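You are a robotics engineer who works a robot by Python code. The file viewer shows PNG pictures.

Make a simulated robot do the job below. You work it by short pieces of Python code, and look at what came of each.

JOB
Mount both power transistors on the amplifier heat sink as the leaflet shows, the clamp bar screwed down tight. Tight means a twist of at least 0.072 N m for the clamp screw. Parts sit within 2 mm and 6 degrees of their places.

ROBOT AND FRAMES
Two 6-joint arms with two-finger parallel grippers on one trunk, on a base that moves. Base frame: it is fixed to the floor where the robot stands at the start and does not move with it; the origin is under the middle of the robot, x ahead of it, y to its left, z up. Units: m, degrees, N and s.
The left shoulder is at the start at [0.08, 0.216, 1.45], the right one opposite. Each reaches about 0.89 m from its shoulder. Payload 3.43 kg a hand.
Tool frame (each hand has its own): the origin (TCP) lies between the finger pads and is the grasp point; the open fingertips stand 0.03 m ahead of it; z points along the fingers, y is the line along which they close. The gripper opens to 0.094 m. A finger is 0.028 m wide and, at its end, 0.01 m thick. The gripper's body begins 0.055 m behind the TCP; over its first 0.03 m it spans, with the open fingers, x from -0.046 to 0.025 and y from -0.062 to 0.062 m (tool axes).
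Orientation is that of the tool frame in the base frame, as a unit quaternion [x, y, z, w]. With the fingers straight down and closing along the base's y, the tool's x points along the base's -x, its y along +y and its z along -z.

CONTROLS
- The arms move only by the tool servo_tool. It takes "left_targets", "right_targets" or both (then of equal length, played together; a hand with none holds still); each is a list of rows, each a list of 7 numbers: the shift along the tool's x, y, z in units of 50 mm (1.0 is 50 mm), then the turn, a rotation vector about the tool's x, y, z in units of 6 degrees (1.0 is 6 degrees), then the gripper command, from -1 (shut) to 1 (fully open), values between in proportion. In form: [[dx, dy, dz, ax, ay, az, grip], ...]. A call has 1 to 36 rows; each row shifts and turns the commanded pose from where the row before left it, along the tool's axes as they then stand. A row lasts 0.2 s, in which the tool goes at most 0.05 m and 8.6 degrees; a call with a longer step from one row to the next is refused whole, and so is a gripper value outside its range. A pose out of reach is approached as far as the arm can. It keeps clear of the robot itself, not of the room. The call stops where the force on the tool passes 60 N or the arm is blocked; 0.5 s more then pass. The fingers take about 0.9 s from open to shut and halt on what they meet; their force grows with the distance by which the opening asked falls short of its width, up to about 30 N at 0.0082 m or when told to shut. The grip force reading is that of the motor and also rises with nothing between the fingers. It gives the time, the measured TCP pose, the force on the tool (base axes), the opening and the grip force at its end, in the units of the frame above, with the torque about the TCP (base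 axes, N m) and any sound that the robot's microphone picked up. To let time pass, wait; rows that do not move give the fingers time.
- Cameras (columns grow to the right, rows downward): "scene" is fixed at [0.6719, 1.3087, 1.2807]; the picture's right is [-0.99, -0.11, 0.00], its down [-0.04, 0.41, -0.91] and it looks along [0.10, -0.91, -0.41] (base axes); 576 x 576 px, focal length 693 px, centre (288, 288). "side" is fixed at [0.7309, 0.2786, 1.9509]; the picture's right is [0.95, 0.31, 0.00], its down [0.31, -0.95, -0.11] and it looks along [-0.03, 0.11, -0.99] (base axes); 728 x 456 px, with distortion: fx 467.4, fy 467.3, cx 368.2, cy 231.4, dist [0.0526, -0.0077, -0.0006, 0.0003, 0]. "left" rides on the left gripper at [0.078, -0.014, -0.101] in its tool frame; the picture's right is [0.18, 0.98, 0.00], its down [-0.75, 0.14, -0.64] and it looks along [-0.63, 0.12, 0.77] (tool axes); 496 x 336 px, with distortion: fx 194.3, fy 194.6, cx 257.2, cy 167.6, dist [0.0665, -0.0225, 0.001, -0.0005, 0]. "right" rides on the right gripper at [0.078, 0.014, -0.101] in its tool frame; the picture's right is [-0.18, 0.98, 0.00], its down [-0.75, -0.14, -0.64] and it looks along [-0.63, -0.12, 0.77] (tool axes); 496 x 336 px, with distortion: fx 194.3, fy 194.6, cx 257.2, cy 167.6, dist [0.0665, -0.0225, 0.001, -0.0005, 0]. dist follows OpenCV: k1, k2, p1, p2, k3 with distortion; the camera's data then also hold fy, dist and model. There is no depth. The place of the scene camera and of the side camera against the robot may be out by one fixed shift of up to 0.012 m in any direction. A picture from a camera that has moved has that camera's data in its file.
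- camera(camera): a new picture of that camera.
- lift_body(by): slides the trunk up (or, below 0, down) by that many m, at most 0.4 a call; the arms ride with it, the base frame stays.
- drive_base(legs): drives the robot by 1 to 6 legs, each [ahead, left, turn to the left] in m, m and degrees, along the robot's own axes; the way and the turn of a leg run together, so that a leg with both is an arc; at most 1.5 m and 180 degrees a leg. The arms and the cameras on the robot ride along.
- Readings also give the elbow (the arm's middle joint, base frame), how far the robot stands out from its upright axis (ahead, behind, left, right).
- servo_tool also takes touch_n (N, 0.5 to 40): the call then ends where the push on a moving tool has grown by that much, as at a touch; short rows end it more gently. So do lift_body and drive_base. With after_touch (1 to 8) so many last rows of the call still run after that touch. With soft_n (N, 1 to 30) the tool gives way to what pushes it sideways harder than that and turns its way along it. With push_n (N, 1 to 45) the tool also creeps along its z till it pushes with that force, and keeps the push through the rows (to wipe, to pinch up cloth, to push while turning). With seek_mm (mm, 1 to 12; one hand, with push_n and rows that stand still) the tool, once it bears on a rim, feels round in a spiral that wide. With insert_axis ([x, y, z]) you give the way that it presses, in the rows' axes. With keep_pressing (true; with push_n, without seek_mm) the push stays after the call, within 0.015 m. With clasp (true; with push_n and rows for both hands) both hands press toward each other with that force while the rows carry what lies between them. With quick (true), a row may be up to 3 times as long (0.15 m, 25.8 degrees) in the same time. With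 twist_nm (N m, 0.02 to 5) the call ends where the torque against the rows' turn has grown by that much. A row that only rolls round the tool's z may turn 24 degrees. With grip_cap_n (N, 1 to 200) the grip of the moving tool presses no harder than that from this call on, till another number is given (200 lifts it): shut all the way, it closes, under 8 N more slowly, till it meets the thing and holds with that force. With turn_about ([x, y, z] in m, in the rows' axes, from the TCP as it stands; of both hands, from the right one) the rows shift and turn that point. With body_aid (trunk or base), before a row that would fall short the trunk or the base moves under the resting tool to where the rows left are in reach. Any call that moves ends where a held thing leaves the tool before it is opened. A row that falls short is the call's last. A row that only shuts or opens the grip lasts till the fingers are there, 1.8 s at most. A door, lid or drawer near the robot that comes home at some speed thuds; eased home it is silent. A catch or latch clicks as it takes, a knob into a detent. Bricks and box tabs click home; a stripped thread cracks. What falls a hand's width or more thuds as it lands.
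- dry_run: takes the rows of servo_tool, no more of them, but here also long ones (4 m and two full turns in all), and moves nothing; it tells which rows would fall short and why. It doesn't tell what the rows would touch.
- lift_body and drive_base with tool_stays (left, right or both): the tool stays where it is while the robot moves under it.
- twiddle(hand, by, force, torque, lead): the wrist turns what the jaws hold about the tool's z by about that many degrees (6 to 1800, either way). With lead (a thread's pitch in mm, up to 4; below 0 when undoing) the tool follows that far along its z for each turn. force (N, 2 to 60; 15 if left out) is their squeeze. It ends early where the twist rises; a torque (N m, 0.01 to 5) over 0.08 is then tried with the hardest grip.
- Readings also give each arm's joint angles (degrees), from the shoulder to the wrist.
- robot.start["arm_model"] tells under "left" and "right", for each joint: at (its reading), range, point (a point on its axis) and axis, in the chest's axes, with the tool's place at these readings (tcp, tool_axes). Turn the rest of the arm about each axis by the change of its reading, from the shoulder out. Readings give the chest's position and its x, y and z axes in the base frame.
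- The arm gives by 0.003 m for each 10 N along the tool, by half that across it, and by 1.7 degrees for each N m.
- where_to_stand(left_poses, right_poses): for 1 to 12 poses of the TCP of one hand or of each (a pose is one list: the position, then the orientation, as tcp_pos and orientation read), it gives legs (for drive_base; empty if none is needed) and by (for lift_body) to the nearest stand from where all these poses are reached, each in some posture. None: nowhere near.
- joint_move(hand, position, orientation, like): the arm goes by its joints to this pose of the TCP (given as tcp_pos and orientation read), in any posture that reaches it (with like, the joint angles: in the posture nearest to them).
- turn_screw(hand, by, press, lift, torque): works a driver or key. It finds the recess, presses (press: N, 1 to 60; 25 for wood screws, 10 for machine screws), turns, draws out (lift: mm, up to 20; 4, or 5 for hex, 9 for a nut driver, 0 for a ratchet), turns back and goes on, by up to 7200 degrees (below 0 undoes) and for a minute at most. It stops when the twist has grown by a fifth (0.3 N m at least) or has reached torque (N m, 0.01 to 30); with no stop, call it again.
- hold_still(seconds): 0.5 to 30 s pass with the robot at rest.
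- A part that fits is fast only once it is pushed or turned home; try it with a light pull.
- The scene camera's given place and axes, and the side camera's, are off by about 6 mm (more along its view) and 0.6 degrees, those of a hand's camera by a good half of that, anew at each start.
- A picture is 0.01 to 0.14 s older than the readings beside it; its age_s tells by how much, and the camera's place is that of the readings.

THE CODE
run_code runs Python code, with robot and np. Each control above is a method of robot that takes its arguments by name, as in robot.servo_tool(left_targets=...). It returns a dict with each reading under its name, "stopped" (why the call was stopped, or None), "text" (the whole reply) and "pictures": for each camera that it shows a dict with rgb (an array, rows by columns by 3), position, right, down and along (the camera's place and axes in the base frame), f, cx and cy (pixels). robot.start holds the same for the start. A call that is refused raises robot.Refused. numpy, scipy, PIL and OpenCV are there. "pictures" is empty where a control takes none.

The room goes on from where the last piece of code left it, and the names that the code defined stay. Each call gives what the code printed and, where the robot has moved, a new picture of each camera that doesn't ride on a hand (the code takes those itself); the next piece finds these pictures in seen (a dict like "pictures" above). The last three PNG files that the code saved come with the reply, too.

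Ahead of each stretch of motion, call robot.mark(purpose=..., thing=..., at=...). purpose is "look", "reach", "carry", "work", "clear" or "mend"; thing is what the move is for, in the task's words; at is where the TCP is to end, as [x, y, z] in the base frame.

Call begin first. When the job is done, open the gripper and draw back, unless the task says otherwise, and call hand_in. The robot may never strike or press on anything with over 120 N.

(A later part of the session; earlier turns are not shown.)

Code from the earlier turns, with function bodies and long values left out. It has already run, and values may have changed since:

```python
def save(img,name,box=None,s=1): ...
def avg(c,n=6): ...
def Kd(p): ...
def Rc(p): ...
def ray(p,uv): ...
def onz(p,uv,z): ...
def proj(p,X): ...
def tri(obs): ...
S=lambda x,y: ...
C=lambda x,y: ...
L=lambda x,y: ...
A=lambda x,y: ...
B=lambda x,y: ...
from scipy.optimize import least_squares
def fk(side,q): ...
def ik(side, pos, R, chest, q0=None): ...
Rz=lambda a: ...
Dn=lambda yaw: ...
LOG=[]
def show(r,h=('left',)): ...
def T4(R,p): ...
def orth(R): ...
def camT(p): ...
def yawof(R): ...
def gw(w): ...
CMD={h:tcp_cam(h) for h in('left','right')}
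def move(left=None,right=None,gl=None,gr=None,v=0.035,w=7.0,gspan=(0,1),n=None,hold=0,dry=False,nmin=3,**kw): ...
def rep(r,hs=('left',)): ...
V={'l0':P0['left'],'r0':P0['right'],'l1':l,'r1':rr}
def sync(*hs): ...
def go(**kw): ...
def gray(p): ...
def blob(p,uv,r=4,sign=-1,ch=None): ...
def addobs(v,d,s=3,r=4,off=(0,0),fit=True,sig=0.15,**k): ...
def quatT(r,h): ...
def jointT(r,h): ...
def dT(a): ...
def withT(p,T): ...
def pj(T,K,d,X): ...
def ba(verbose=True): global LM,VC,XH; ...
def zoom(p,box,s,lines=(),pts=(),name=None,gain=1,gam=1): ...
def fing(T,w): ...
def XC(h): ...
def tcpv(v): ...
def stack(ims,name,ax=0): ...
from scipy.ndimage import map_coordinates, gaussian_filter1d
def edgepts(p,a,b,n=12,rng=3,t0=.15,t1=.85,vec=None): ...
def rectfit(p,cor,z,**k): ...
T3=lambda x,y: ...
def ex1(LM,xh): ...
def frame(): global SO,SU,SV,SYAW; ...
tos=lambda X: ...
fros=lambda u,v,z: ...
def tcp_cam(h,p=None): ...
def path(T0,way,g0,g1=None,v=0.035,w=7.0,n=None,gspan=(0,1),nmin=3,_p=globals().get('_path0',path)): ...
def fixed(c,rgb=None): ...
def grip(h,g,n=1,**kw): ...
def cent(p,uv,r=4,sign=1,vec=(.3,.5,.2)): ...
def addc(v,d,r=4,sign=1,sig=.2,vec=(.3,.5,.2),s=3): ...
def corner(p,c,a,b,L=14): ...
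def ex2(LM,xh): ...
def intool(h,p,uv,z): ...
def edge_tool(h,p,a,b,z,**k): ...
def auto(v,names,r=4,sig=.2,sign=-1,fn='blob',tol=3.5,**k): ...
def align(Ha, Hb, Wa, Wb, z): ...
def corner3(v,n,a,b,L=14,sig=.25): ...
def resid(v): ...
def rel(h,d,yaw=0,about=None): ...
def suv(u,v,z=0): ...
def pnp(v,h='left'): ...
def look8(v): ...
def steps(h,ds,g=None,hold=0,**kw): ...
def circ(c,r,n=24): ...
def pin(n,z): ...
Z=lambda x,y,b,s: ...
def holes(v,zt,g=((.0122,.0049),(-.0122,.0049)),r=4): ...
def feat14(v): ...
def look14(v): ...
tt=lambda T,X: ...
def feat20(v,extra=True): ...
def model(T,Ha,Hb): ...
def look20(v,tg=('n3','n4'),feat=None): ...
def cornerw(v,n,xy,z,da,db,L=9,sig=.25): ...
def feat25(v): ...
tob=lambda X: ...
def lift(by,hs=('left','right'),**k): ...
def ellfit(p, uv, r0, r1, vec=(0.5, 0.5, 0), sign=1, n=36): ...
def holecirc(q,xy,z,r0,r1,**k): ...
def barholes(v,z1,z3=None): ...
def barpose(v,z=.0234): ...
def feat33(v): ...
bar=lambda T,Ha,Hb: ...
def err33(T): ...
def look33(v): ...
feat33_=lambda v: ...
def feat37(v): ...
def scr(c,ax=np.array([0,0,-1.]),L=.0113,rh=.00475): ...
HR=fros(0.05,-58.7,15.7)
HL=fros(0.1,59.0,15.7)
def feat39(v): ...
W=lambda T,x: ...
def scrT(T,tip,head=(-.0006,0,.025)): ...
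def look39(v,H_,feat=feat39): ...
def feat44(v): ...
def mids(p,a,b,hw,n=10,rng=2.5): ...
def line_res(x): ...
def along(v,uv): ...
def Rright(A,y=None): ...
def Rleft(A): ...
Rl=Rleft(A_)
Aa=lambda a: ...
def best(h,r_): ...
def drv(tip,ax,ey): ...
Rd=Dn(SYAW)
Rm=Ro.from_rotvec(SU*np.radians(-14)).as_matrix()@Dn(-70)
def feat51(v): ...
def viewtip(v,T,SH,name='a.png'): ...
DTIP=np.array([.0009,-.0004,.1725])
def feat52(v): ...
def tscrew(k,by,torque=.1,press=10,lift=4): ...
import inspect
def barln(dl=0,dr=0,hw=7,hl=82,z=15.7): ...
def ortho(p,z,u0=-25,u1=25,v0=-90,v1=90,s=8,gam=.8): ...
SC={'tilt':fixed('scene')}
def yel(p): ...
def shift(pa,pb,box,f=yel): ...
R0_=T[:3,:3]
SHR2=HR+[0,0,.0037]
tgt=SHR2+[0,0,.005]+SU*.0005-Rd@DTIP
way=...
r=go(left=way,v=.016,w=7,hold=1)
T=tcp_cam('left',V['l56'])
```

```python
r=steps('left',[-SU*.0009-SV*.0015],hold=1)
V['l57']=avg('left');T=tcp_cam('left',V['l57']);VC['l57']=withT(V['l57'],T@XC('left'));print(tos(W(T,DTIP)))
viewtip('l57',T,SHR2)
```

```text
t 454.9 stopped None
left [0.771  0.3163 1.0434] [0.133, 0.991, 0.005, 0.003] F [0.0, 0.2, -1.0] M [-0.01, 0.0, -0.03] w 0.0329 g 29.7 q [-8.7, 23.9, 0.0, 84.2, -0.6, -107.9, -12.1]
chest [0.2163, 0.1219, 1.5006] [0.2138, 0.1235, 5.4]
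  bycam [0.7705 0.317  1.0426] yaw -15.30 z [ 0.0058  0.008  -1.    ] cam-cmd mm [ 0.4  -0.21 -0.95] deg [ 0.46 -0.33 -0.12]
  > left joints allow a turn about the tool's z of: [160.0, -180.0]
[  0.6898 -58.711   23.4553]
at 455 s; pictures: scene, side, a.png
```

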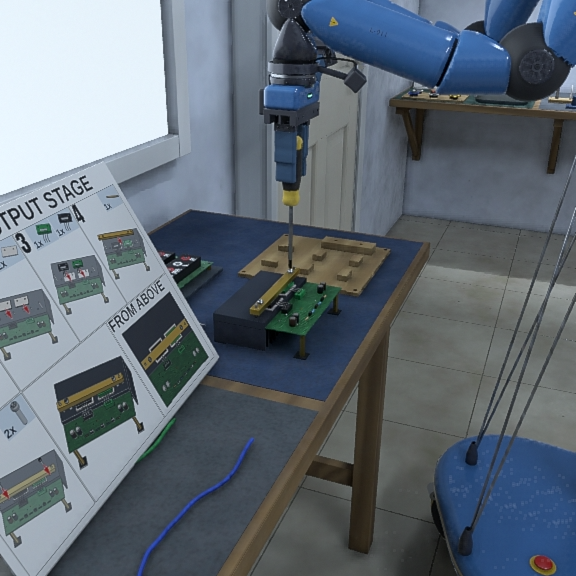

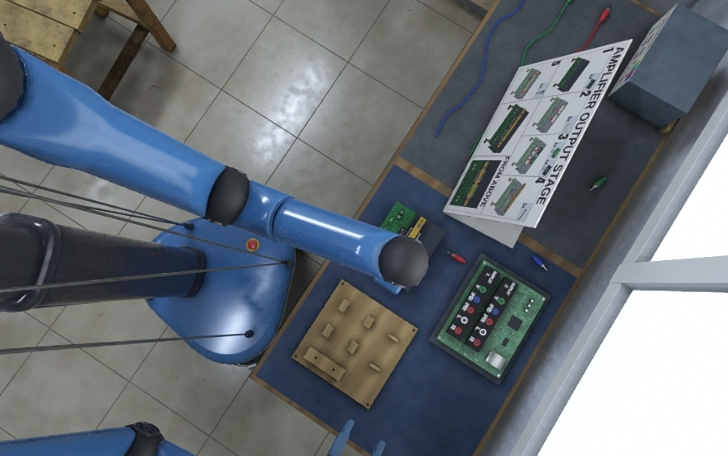

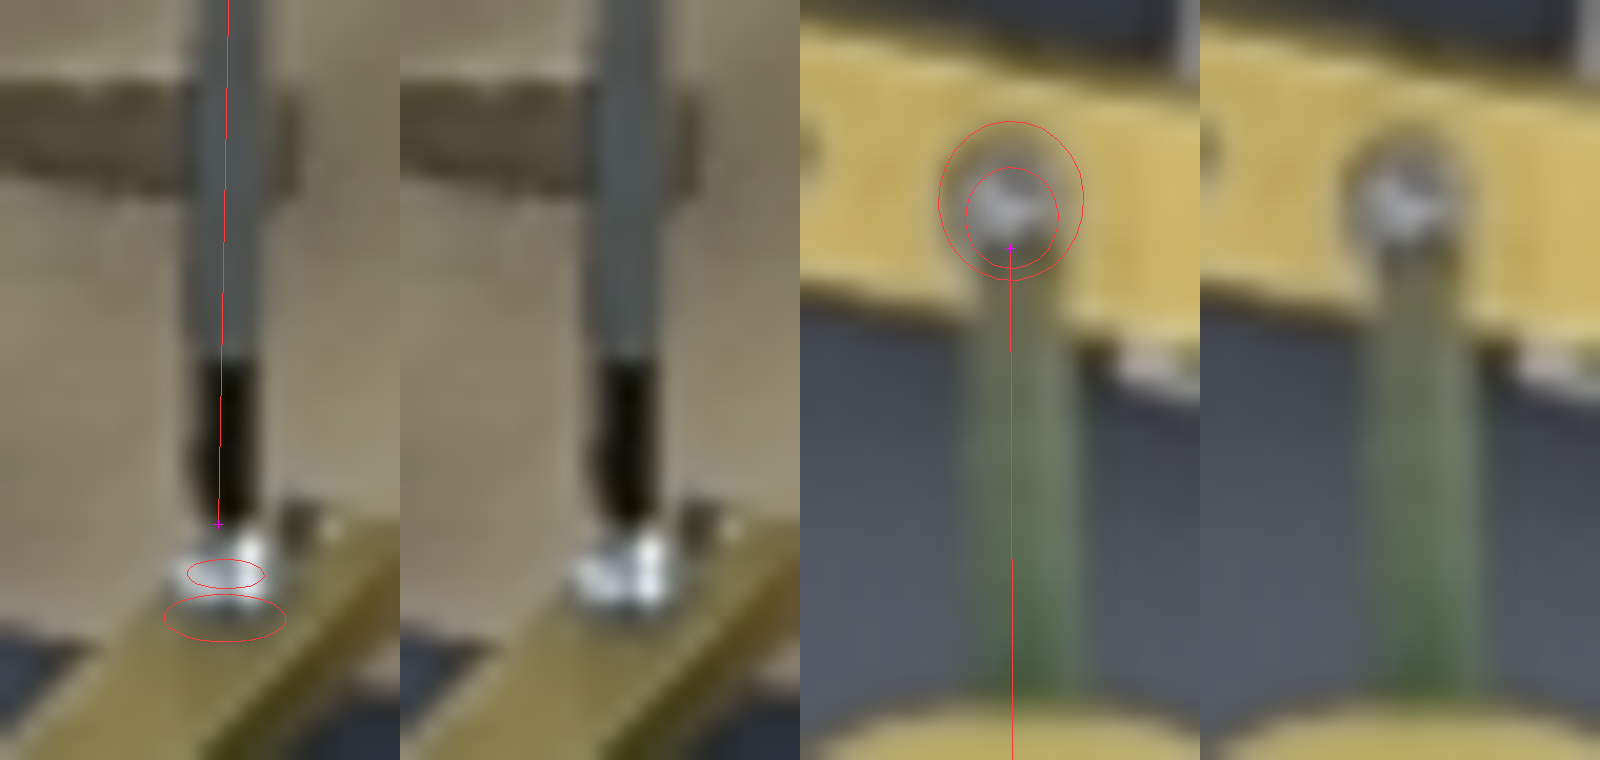

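```python
SC['r0']=fixed('scene')
robot.mark(purpose='work',thing='right clamp screw',at=[0.770,0.318,1.036])
r=tscrew('R',720,torque=.1)
SC['r1']=fixed('scene')
for k in('r0','r1'):
    print(k,'left end',shift(SC['lev'],SC[k],(248,311,262,319)),'right',shift(SC['lev'],SC[k],(286,274,297,281)))
stack([zoom(SC['r0'],(240,255,310,325),12,barln(),gam=.8),zoom(SC['r1'],(240,255,310,325),12,barln(),gam=.8)],'a.png',1)
```

```text
dt 50.0 total {'R': 1986.0, 'L': 1958.0}
t 501.9 stopped the twist has grown
left [0.77   0.3151 1.0372] [0.678, 0.735, 0.001, 0.001] F [-2.0, 0.3, 1.0] M [-0.02, 0.23, 0.0] w 0.0329 g 30.5 q [-8.6, 23.7, 0.0, 83.5, 0.0, -107.1, -82.2]
chest [0.2164, 0.1222, 1.5005] [0.2139, 0.1235, 5.4]
  bycam [0.7687 0.316  1.0369] yaw -85.44 z [ 0.0011  0.0005 -1.    ] cam-cmd mm [-1.34 -1.19 -6.67] deg [  0.06  -0.04 -70.26]
  > turned: 451.0
  > stopped: the twist has grown
r0 left end [0.1386 0.4402 1.1362 1.4615] right [-0.3306  0.0284  1.0153  0.5619]
r1 left end [0.1573 0.2355 1.2221 2.4253] right [0.5132 0.126  0.9972 2.5287]
at 502 s; pictures: scene, side, a.png
```

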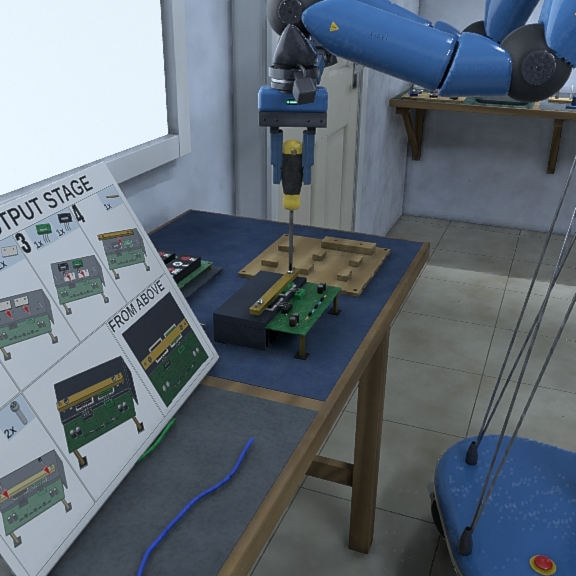

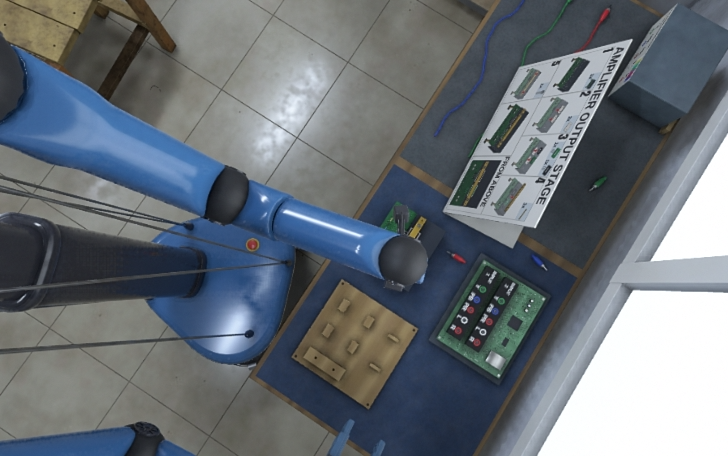

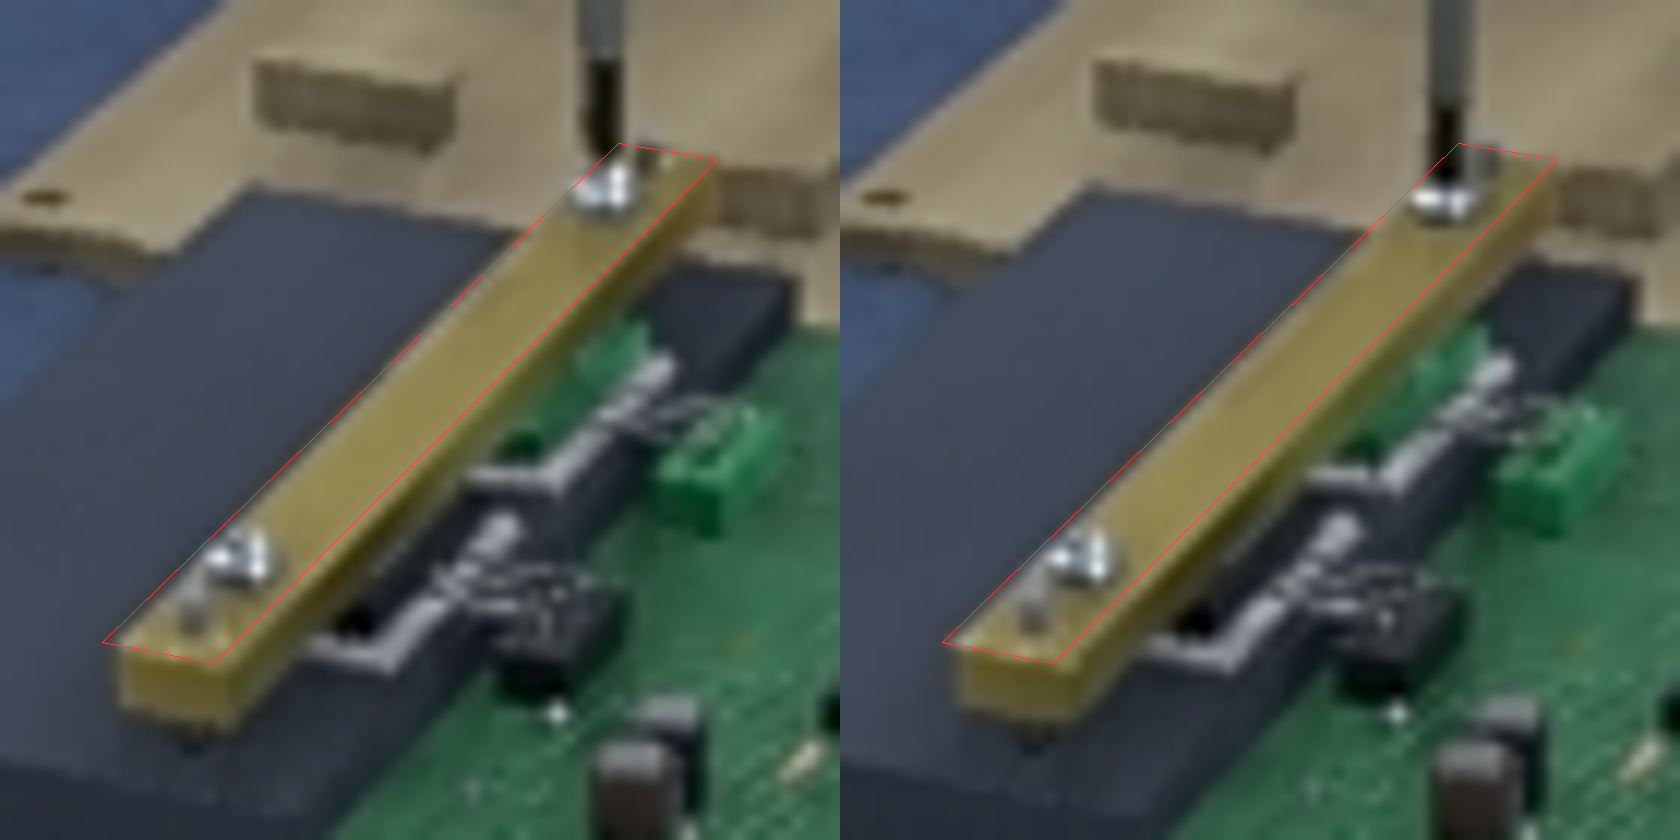

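```python
q_=robot.camera(camera='left');print([k for k in q_ if k!='text']);print(q_['text'][:600])
if 'left_moment' in q_:
    M=np.array([robot.camera(camera='left')['left_moment'] for _ in range(20)]);print(M.mean(0),M.std(0))
Ms=np.array([l[1]['left_moment'] for l in LOG if l[0]=='left']);print(Ms[:,2])
```

```text
['stopped', 'taken', 'pictures']
taken
[-0.02 -0.01 -0.02  0.03  0.02 -0.03  0.04 -0.05  0.   -0.04  0.    0.03  0.04  0.03  0.   -0.03 -0.06  0.03 -0.02  0.03  0.    0.03  0.02  0.02  0.    0.02
  0.01  0.03  0.02 -0.02  0.01 -0.02 -0.01 -0.02  0.   -0.01 -0.01  0.04 -0.01  0.   -0.01  0.    0.02  0.01  0.03  0.03  0.03  0.01  0.01 -0.02 -0.02 -0.01
  0.01  0.05 -0.02  0.02  0.01  0.04  0.02  0.01  0.    0.02  0.01  0.02  0.01  0.01 -0.03  0.  ]
at 502 s; pictures: none, as the robot has not moved
```

```python
def twist(deg,n,hold=2,**kw):
    rows=[[0,0,0,0,0,deg/n/6,-1.]]*n+[[0,0,0,0,0,0,-1.]]*hold
    r=robot.servo_tool(left_targets=rows,push_n=10,keep_pressing=True,turn_about=[float(x) for x in DTIP],**kw)
    print('t',r['time'],'stopped',r['stopped'],'q7',r['left_joint angles'][6],'p',r['left_tcp_pos'],'F',r['left_wrist_force'],'M',r['left_moment'])
    for ln in r['text'].split('\n'):
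        if not any(ln.startswith(k) for k in('time','left_','right_','trunk travel','robot x','stands out','chest ')): print('  >',ln)
    return r
def mz(n=4):
    rs=[robot.hold_still(seconds=.5) for _ in range(n)];M=np.array([x['left_moment'] for x in rs]);print('Mz',M[:,2],'mean %.3f'%M[:,2].mean(),'Fz',[x['left_mean force'][2] for x in rs],'q7',rs[-1]['left_joint angles'][6]);return rs[-1]
PL_END=[l for l in LOG if l[1]['time']==451.9][-1]
robot.mark(purpose='work',thing='right clamp screw (check its twist)',at=[0.770,0.316,1.036])
r=twist(12,6,twist_nm=.14)
r=mz(4)
```

```text
t 504.5 stopped None q7 -94.1 p [0.7696, 0.3143, 1.0366] F [-1.0, -0.3, 8.5] M [-0.01, 0.19, 0.02]
  > left joints allow a turn about the tool's z of: [70.0, -260.0]
Mz [0.05 0.05 0.03 0.08] mean 0.053 Fz [9.04, 8.82, 8.6, 9.04] q7 -94.1
at 507 s; pictures: scene, side
```

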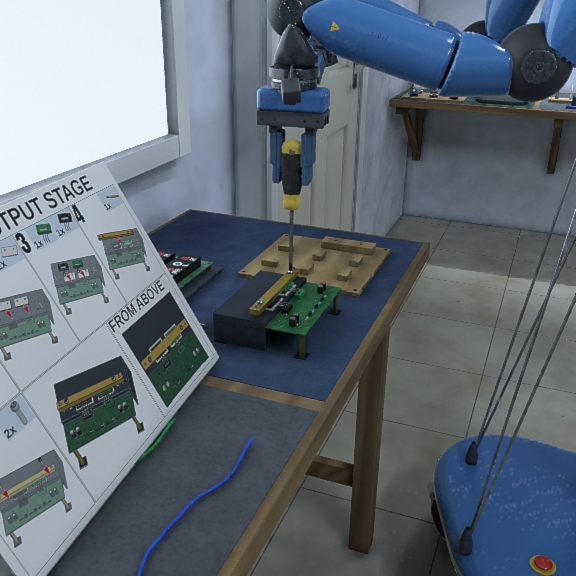

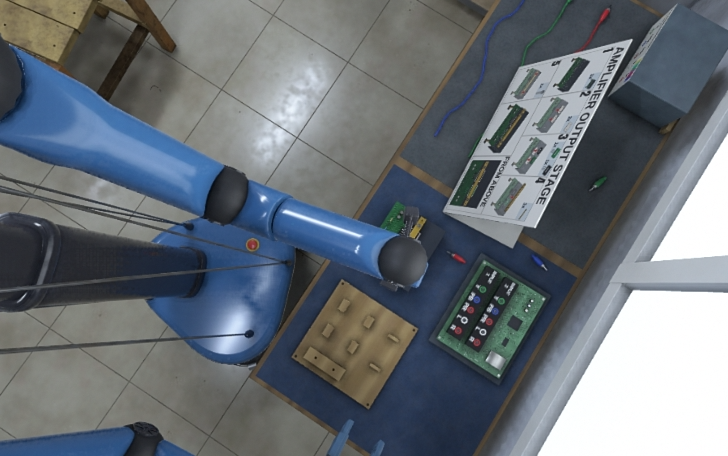

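```python
r=twist(10,5,twist_nm=.11)
r=mz(4)
```

```text
t 508.6 stopped None q7 -103.7 p [0.7695, 0.3143, 1.0366] F [-2.4, -0.3, 9.4] M [0.01, 0.24, 0.11]
  > left joints allow a turn about the tool's z of: [60.0, -270.0]
Mz [0.01 0.01 0.02 0.07] mean 0.028 Fz [8.94, 8.58, 9.0, 8.79] q7 -103.8
at 511 s; pictures: scene, side
```

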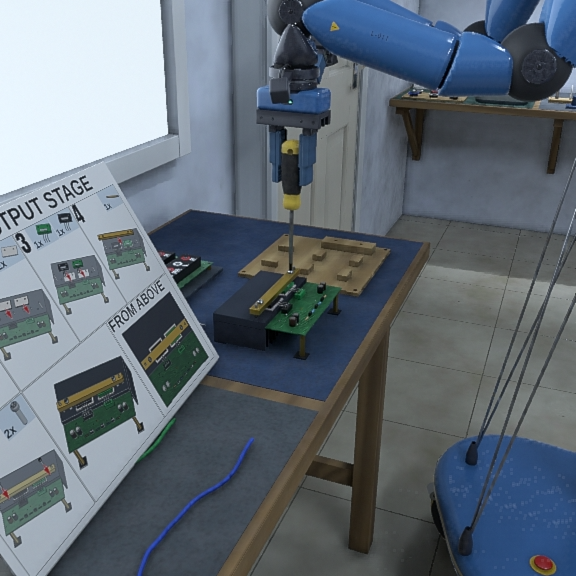

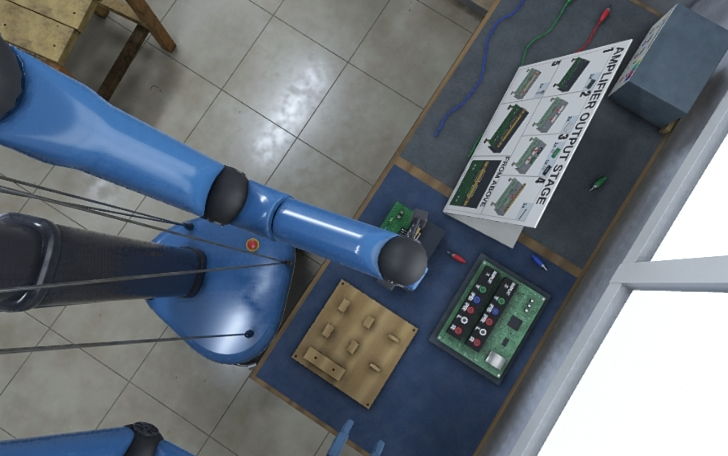

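```python
r=twist(52,13,hold=0,twist_nm=.11)
print(r['text'][-300:])
```

```text
t 516.0 stopped stopped in row 13 (left hand): the torque grew by the amount asked; the commanded pose is now the measured one q7 -154.5 p [0.77, 0.3162, 1.0364] F [-1.1, -0.8, 0.7] M [-0.02, 0.21, 0.0]
  > left joints allow a turn about the tool's z of: [10.0, -320.0]
  > stopped in row 13 (left hand): the torque grew by the amount asked; the commanded pose is now the measured one
ng: [0.2139, 0.1235, 5.4]
stands out: [0.667, 0.403, 0.377, 0.369]
chest position: [0.2172, 0.1223, 1.4994]
chest axes: [[0.9957, 0.093, -0.0005], [-0.093, 0.9957, 0.0], [0.0005, 0.0, 1.0]]
stopped in row 13 (left hand): the torque grew by the amount asked; the commanded pose is now the measured one
at 516 s; pictures: scene, side
```

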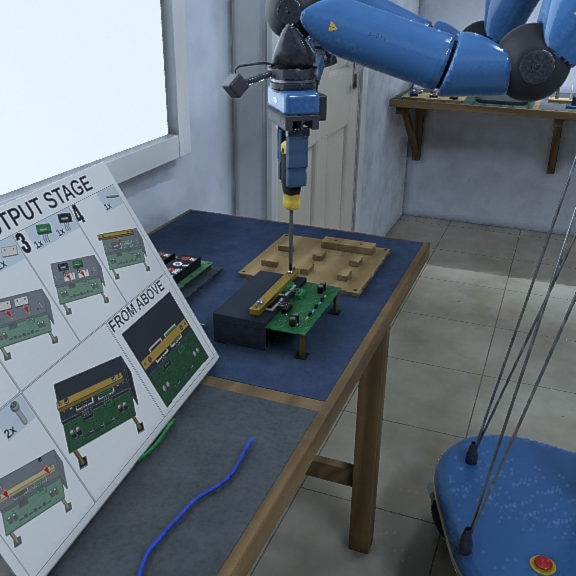

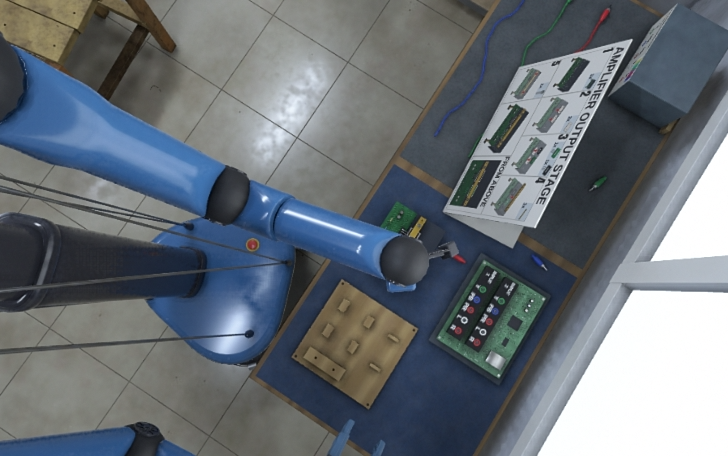

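```python
V['l58']=avg('left');SC['r2']=fixed('scene')
print('r2','left end',shift(SC['lev'],SC['r2'],(248,311,262,319)),'right',shift(SC['lev'],SC['r2'],(286,274,297,281)))
stack([zoom(V[k],(215,60,305,215),4,gam=.8) for k in('l51','l54','l57','l58')],'a.png',1)
zoom(SC['r2'],(240,255,310,325),12,barln(),gam=.8,name='b.png')
T=best('left',r);print(tos(W(T,DTIP)),yawof(T[:3,:3]),T[:3,2])
```

```text
r2 left end [0.079  0.2503 1.2052 2.2023] right [-0.0371  0.3141  1.03   -0.0399]
[ -0.3364 -60.0716  17.2315] -157.6291975780422 [-0.0062  0.0034 -1.    ]
at 516 s; pictures: a.png, b.png
```

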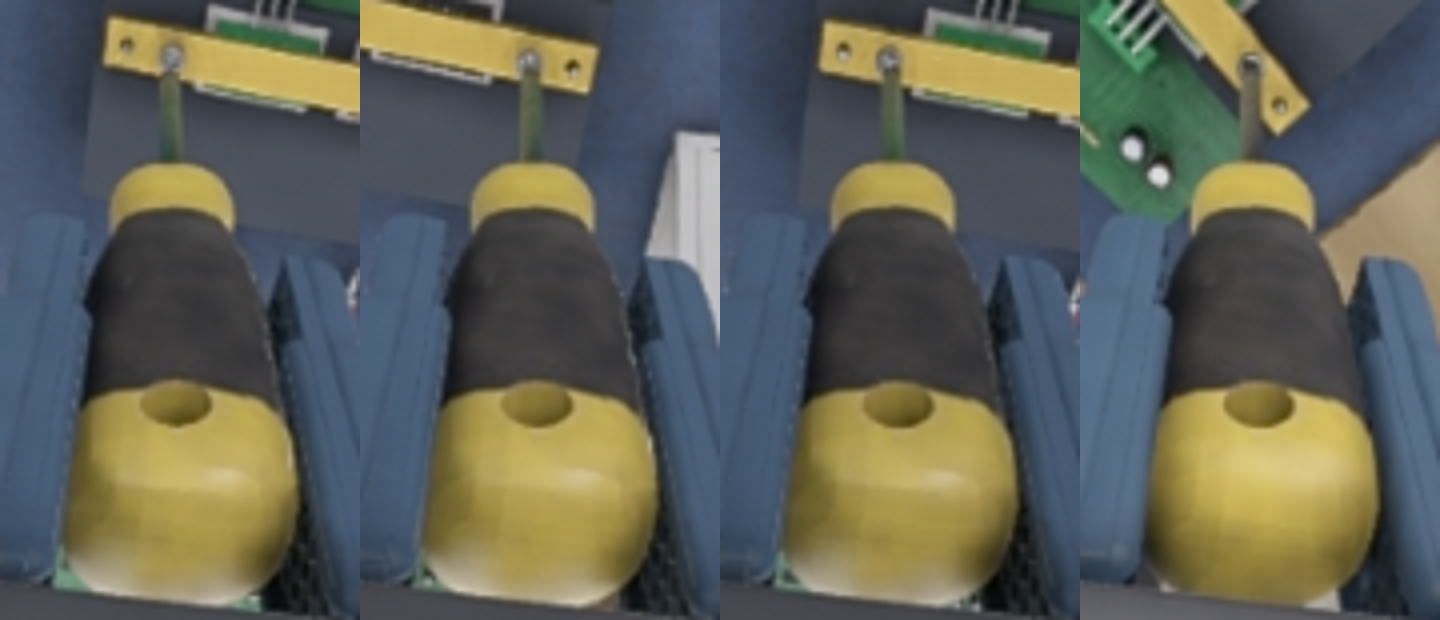

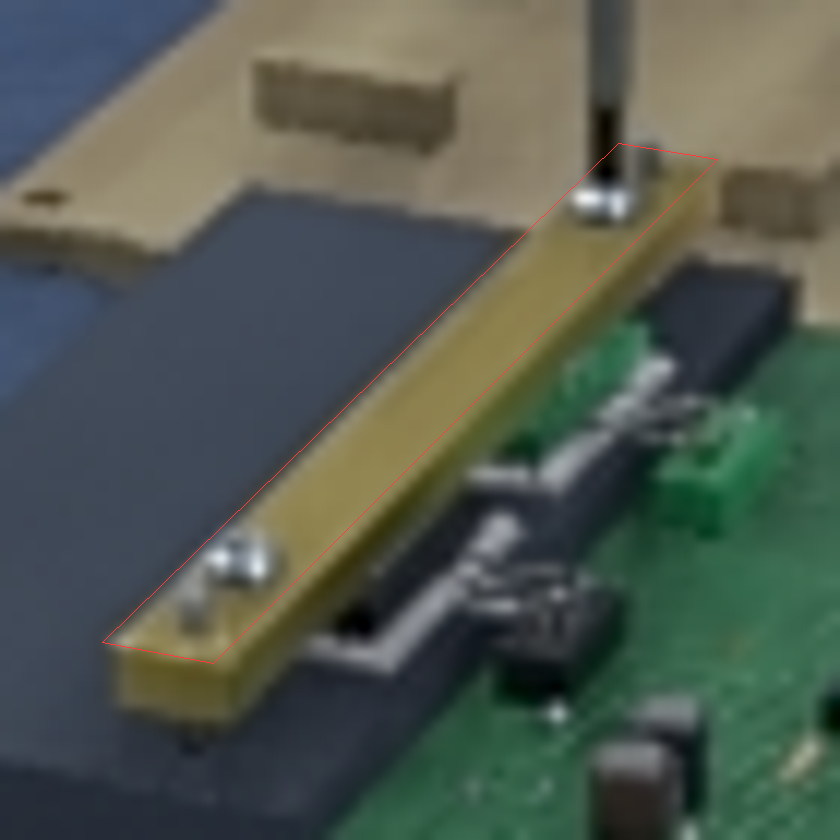

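```python
CMD['left']=T;R0_=T[:3,:3]
SHL2=HL+[0,0,.0033];R68=Dn(-66)
tgt=SHL2+[0,0,.0055]-SV*.0007-R68@DTIP
robot.mark(purpose='reach',thing='left clamp screw (second pass with the screwdriver)',at=[float(x) for x in tgt])
way=[(T[:3,3]+[0,0,.011],R0_),(fros(0,-35,35)-Dn(-135)@DTIP,Dn(-135)),(fros(0,40,35)-Dn(-80)@DTIP,Dn(-80)),(tgt+[0,0,.004],R68),(tgt,R68)]
r=go(left=way,v=.016,w=7.5,hold=1)
V['l59']=avg('left');T=tcp_cam('left',V['l59']);VC['l59']=withT(V['l59'],T@XC('left'));print(tos(W(T,DTIP)))
viewtip('l59',T,SHL2)
```

```text
t 519.6 stopped None
left [0.801  0.4318 1.0438] [0.542, 0.84, 0.005, 0.003] F [0.0, 0.0, -0.7] M [0.03, -0.01, 0.02] w 0.0329 g 29.9 q [4.0, 30.0, 0.0, 74.5, -0.3, -103.9, -75.1]
chest [0.2169, 0.1216, 1.5004] [0.2138, 0.1235, 5.4]
  bycam [0.8005 0.4305 1.0443] yaw -65.79 z [ 0.0104  0.0063 -0.9999] cam-cmd mm [-0.83 -0.18  0.61] deg [ 0.36 -0.6   0.21]
  > left joints allow a turn about the tool's z of: [90.0, -240.0]
[ 0.7867 59.4353 25.1216]
at 520 s; pictures: scene, side, a.png
```

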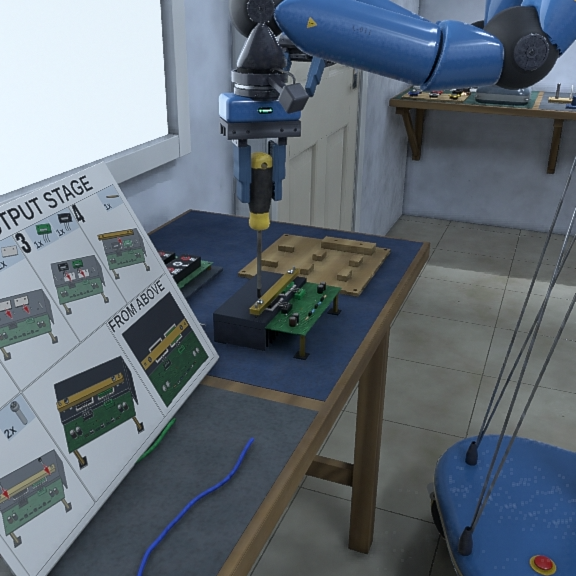

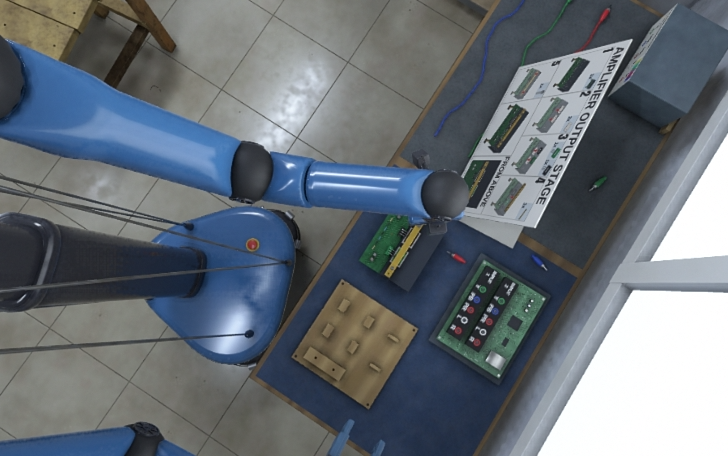

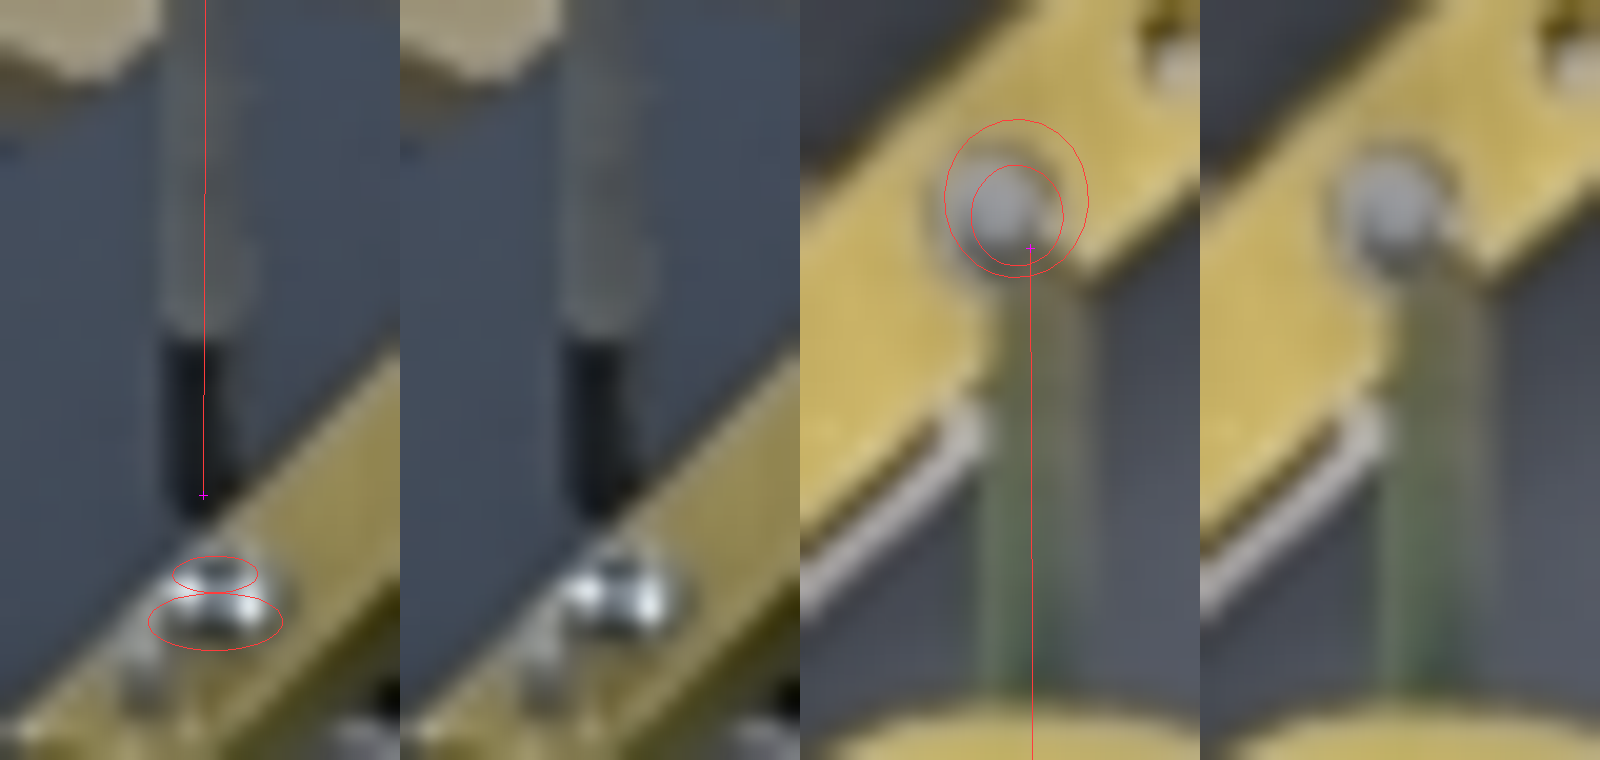

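```python
r=steps('left',[-SU*.0013-SV*.0013],hold=1)
V['l60']=avg('left');T=tcp_cam('left',V['l60']);VC['l60']=withT(V['l60'],T@XC('left'));print(tos(W(T,DTIP)))
viewtip('l60',T,SHL2,name='b.png')
robot.mark(purpose='work',thing='left clamp screw',at=[0.801,0.432,1.036])
r=tscrew('L',270,torque=.13)
SC['l4']=fixed('scene')
print('left end',shift(SC['lev'],SC['l4'],(248,311,262,319)),'right',shift(SC['lev'],SC['l4'],(286,274,297,281)))
stack([zoom(SC['r2'],(240,255,310,325),12,barln(),gam=.8),zoom(SC['l4'],(240,255,310,325),12,barln(),gam=.8)],'a.png',1)
```

```text
t 520.3 stopped None
left [0.7989 0.43   1.0443] [0.543, 0.84, 0.005, 0.003] F [-0.4, -0.2, -0.8] M [0.01, -0.01, 0.0] w 0.0329 g 30.1 q [3.9, 29.6, 0.0, 75.2, -0.3, -104.1, -75.1]
chest [0.217, 0.1217, 1.5004] [0.2138, 0.1235, 5.4]
  bycam [0.7984 0.4301 1.0435] yaw -65.79 z [ 0.0095  0.0073 -0.9999] cam-cmd mm [-1.34  0.33 -0.19] deg [ 0.42 -0.54  0.21]
  > left joints allow a turn about the tool's z of: [90.0, -240.0]
[-1.3307 58.6079 24.3185]
dt 42.200000000000045 total {'R': 1986.0, 'L': 1963.0}
t 544.1 stopped the twist has grown
left [0.7987 0.4316 1.0359] [0.771, -0.636, -0.001, -0.007] F [-0.5, 0.2, 1.8] M [-0.03, 0.1, 0.0] w 0.0326 g 30.4 q [3.9, 29.3, 0.0, 74.4, -0.7, -103.1, 91.6]
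chest [0.2177, 0.1227, 1.4987] [0.2139, 0.1235, 5.4]
  bycam [0.7987 0.4324 1.0363] yaw 100.99 z [ 0.0084  0.0141 -0.9999] cam-cmd mm [-0.97  2.67 -7.35] deg [ -0.57  -1.26 166.99]
  > turned: 5.0
  > stopped: the twist has grown
left end [0.1028 0.2576 1.2126 2.0883] right [0.0625 0.1796 0.9839 1.0359]
at 544 s; pictures: scene, side, b.png, a.png
```

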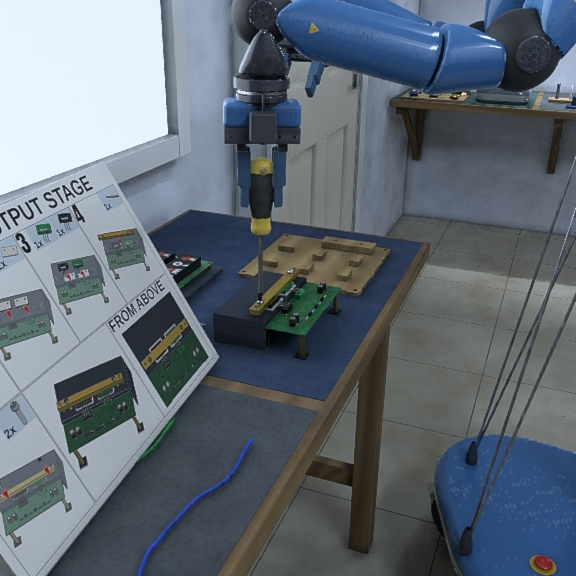

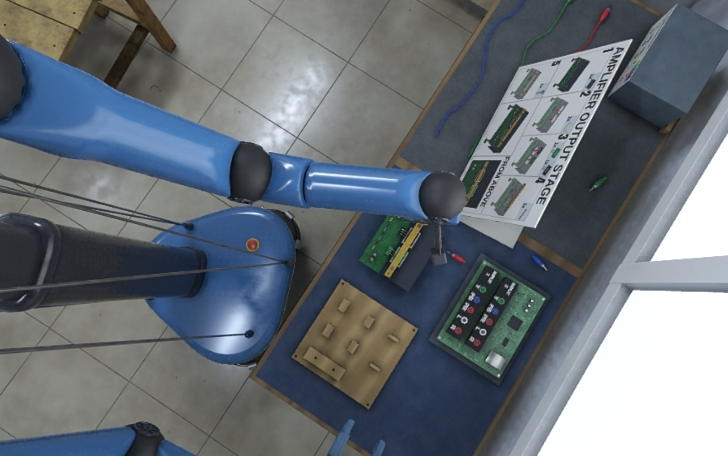

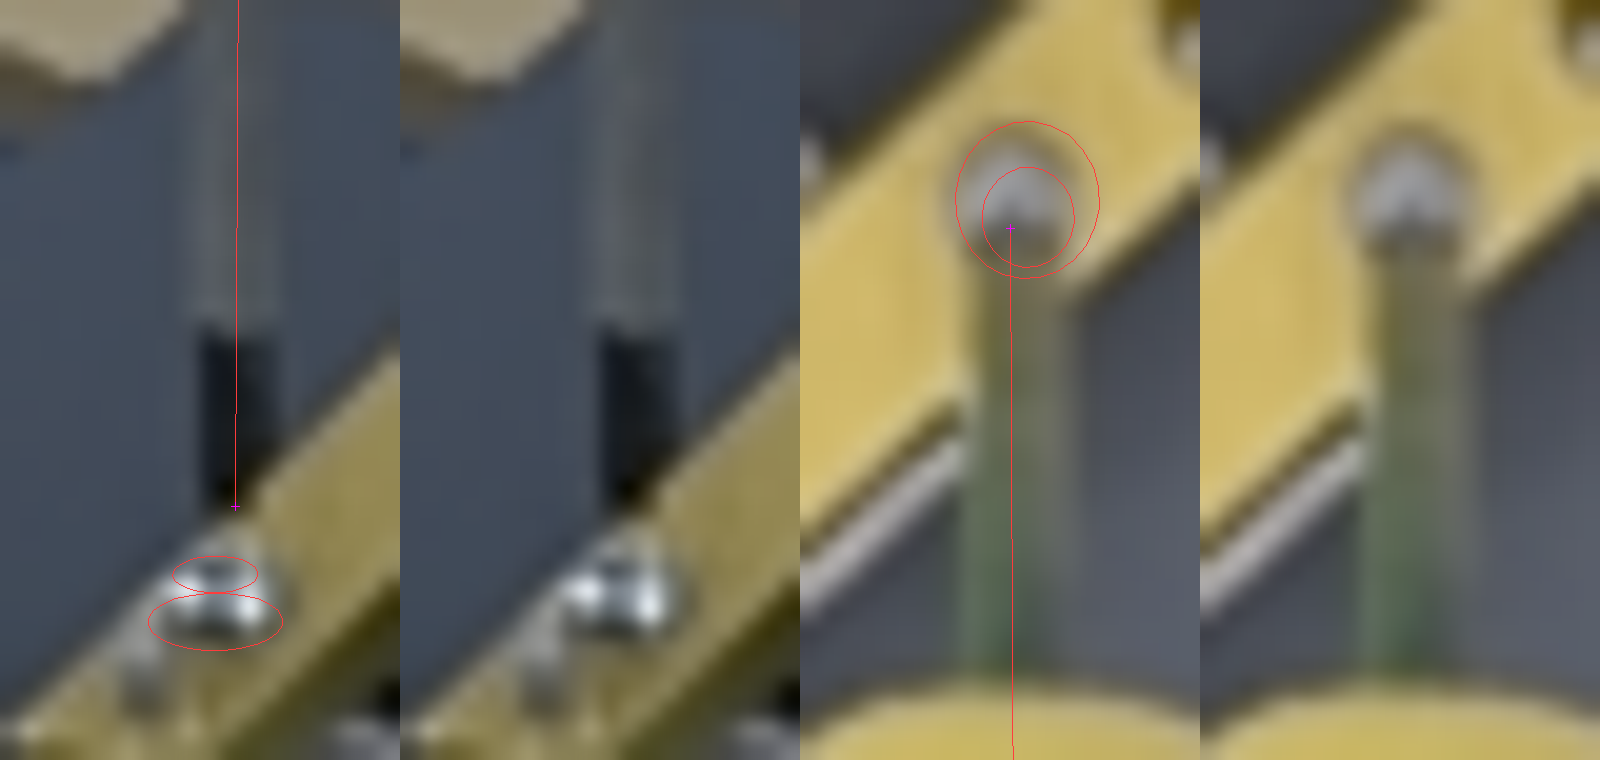

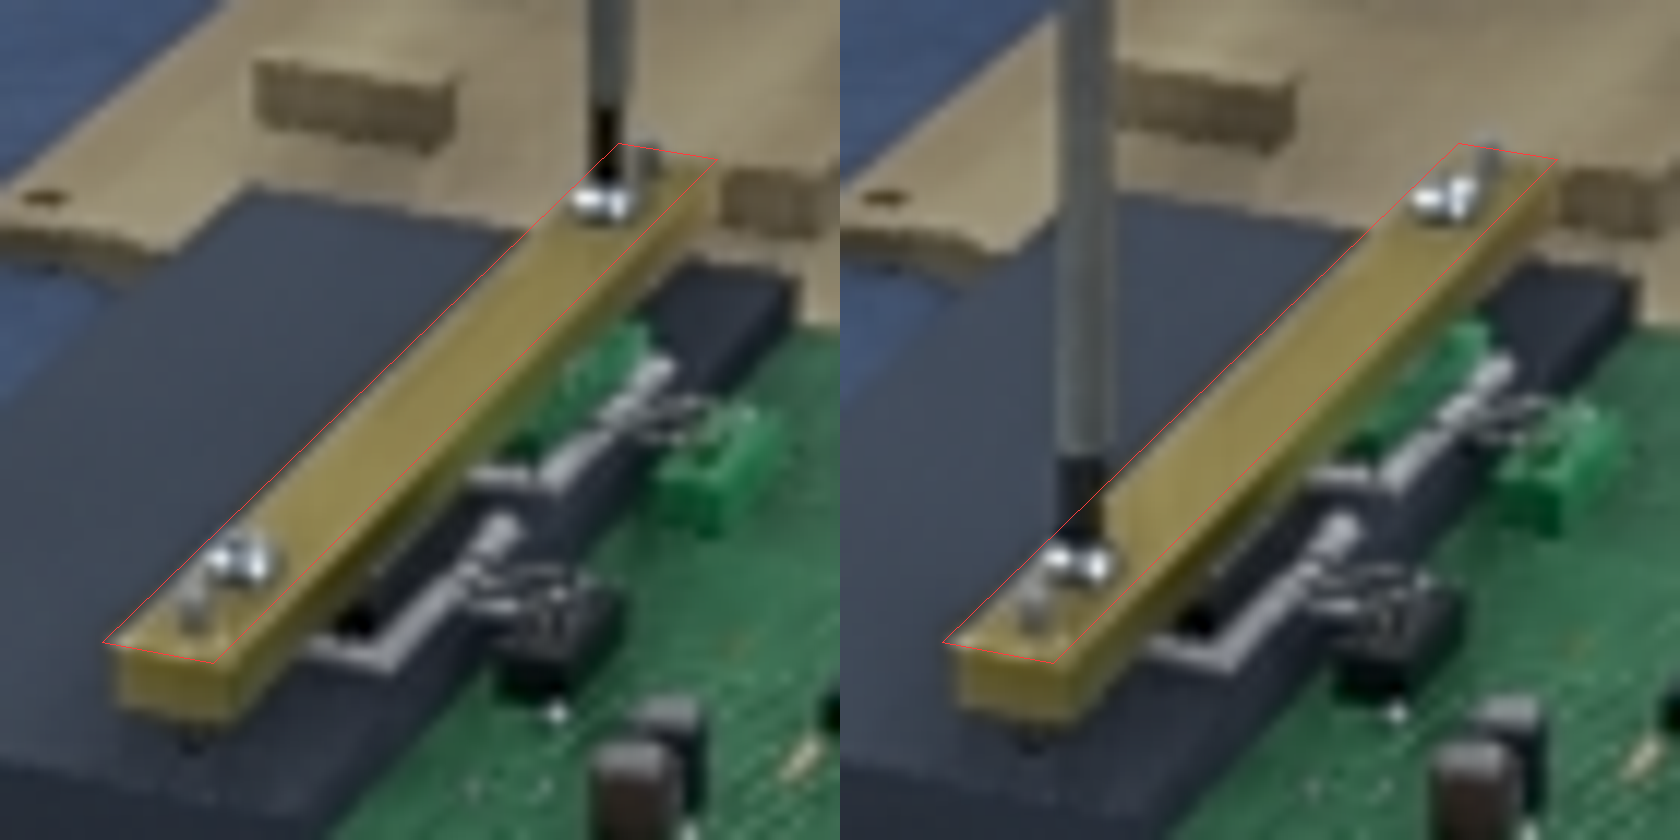

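```python
np.set_printoptions(precision=4,suppress=True)
for k in('G','A_','Rr','Rl','Rm','pr','HO_L','HO_R','HOC','PICK','pp','Rp','DTr','DAr','DT','DA'): print(k,globals()[k])
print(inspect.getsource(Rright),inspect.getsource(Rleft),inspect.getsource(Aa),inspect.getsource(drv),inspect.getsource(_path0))
V['l61']=avg('left')
stack([zoom(V[k],(215,60,305,215),4,gam=.8) for k in('l51','l58','l61')],'a.png',1)
T=best('left',r);print(tos(W(T,DTIP)),yawof(T[:3,:3]),T[:3,2], yawof(Rm),yawof(Rl))
```

```text
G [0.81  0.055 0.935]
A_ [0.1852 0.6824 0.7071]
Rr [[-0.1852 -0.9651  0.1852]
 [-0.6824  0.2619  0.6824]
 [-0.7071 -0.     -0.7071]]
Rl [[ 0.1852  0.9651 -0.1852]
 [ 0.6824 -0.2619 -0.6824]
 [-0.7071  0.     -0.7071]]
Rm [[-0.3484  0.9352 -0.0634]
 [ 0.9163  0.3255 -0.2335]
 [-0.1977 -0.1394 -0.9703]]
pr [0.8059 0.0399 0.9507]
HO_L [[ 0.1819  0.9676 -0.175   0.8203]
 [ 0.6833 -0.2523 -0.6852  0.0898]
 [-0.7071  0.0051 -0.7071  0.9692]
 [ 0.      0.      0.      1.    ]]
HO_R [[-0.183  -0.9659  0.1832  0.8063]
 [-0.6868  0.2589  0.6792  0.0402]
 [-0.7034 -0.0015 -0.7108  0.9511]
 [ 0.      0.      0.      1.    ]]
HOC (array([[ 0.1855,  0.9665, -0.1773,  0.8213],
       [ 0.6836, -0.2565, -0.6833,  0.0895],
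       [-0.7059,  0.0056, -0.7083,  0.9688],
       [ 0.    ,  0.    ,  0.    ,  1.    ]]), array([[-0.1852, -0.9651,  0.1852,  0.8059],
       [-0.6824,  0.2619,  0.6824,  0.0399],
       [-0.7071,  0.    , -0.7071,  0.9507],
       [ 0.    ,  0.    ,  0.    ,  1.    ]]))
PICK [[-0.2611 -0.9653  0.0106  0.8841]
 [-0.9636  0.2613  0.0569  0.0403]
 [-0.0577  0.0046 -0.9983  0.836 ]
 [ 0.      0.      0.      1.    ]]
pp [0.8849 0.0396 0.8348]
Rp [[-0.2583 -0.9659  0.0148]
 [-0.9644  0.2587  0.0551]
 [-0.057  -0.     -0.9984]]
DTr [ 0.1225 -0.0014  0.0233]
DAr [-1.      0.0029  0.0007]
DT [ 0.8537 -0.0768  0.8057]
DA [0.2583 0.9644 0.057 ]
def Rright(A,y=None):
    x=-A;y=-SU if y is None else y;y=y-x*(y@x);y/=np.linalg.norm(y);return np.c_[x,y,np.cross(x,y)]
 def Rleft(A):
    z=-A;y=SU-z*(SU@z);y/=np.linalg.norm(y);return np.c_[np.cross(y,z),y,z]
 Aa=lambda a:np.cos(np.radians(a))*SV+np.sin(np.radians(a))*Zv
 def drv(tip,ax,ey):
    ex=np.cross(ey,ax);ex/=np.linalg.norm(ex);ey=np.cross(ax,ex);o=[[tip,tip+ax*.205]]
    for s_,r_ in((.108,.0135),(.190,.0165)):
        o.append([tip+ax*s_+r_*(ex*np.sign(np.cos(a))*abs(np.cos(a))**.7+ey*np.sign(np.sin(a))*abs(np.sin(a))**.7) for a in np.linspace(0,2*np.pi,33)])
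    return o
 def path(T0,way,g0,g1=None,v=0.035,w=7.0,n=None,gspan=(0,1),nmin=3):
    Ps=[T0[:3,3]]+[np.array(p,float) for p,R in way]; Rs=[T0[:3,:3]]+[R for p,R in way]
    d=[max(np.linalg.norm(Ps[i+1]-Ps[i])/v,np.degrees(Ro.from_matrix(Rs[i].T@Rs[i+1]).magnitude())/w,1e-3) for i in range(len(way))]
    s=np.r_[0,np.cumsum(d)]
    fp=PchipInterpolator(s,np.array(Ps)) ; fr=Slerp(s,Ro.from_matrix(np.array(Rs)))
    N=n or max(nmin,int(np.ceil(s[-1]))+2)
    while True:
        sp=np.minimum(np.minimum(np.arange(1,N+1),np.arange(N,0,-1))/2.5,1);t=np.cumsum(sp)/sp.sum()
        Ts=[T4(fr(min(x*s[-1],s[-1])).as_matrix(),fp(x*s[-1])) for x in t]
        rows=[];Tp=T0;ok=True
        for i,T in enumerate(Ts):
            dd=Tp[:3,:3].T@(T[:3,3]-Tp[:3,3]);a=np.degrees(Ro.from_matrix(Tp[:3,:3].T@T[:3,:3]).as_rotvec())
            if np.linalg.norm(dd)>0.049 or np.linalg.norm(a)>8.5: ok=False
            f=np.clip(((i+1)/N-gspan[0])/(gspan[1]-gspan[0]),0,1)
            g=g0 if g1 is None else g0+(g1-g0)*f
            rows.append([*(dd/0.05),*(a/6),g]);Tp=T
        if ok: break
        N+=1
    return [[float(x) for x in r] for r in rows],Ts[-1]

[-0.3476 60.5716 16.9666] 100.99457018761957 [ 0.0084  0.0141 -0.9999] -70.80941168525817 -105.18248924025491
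at 544 s; pictures: a.png
```

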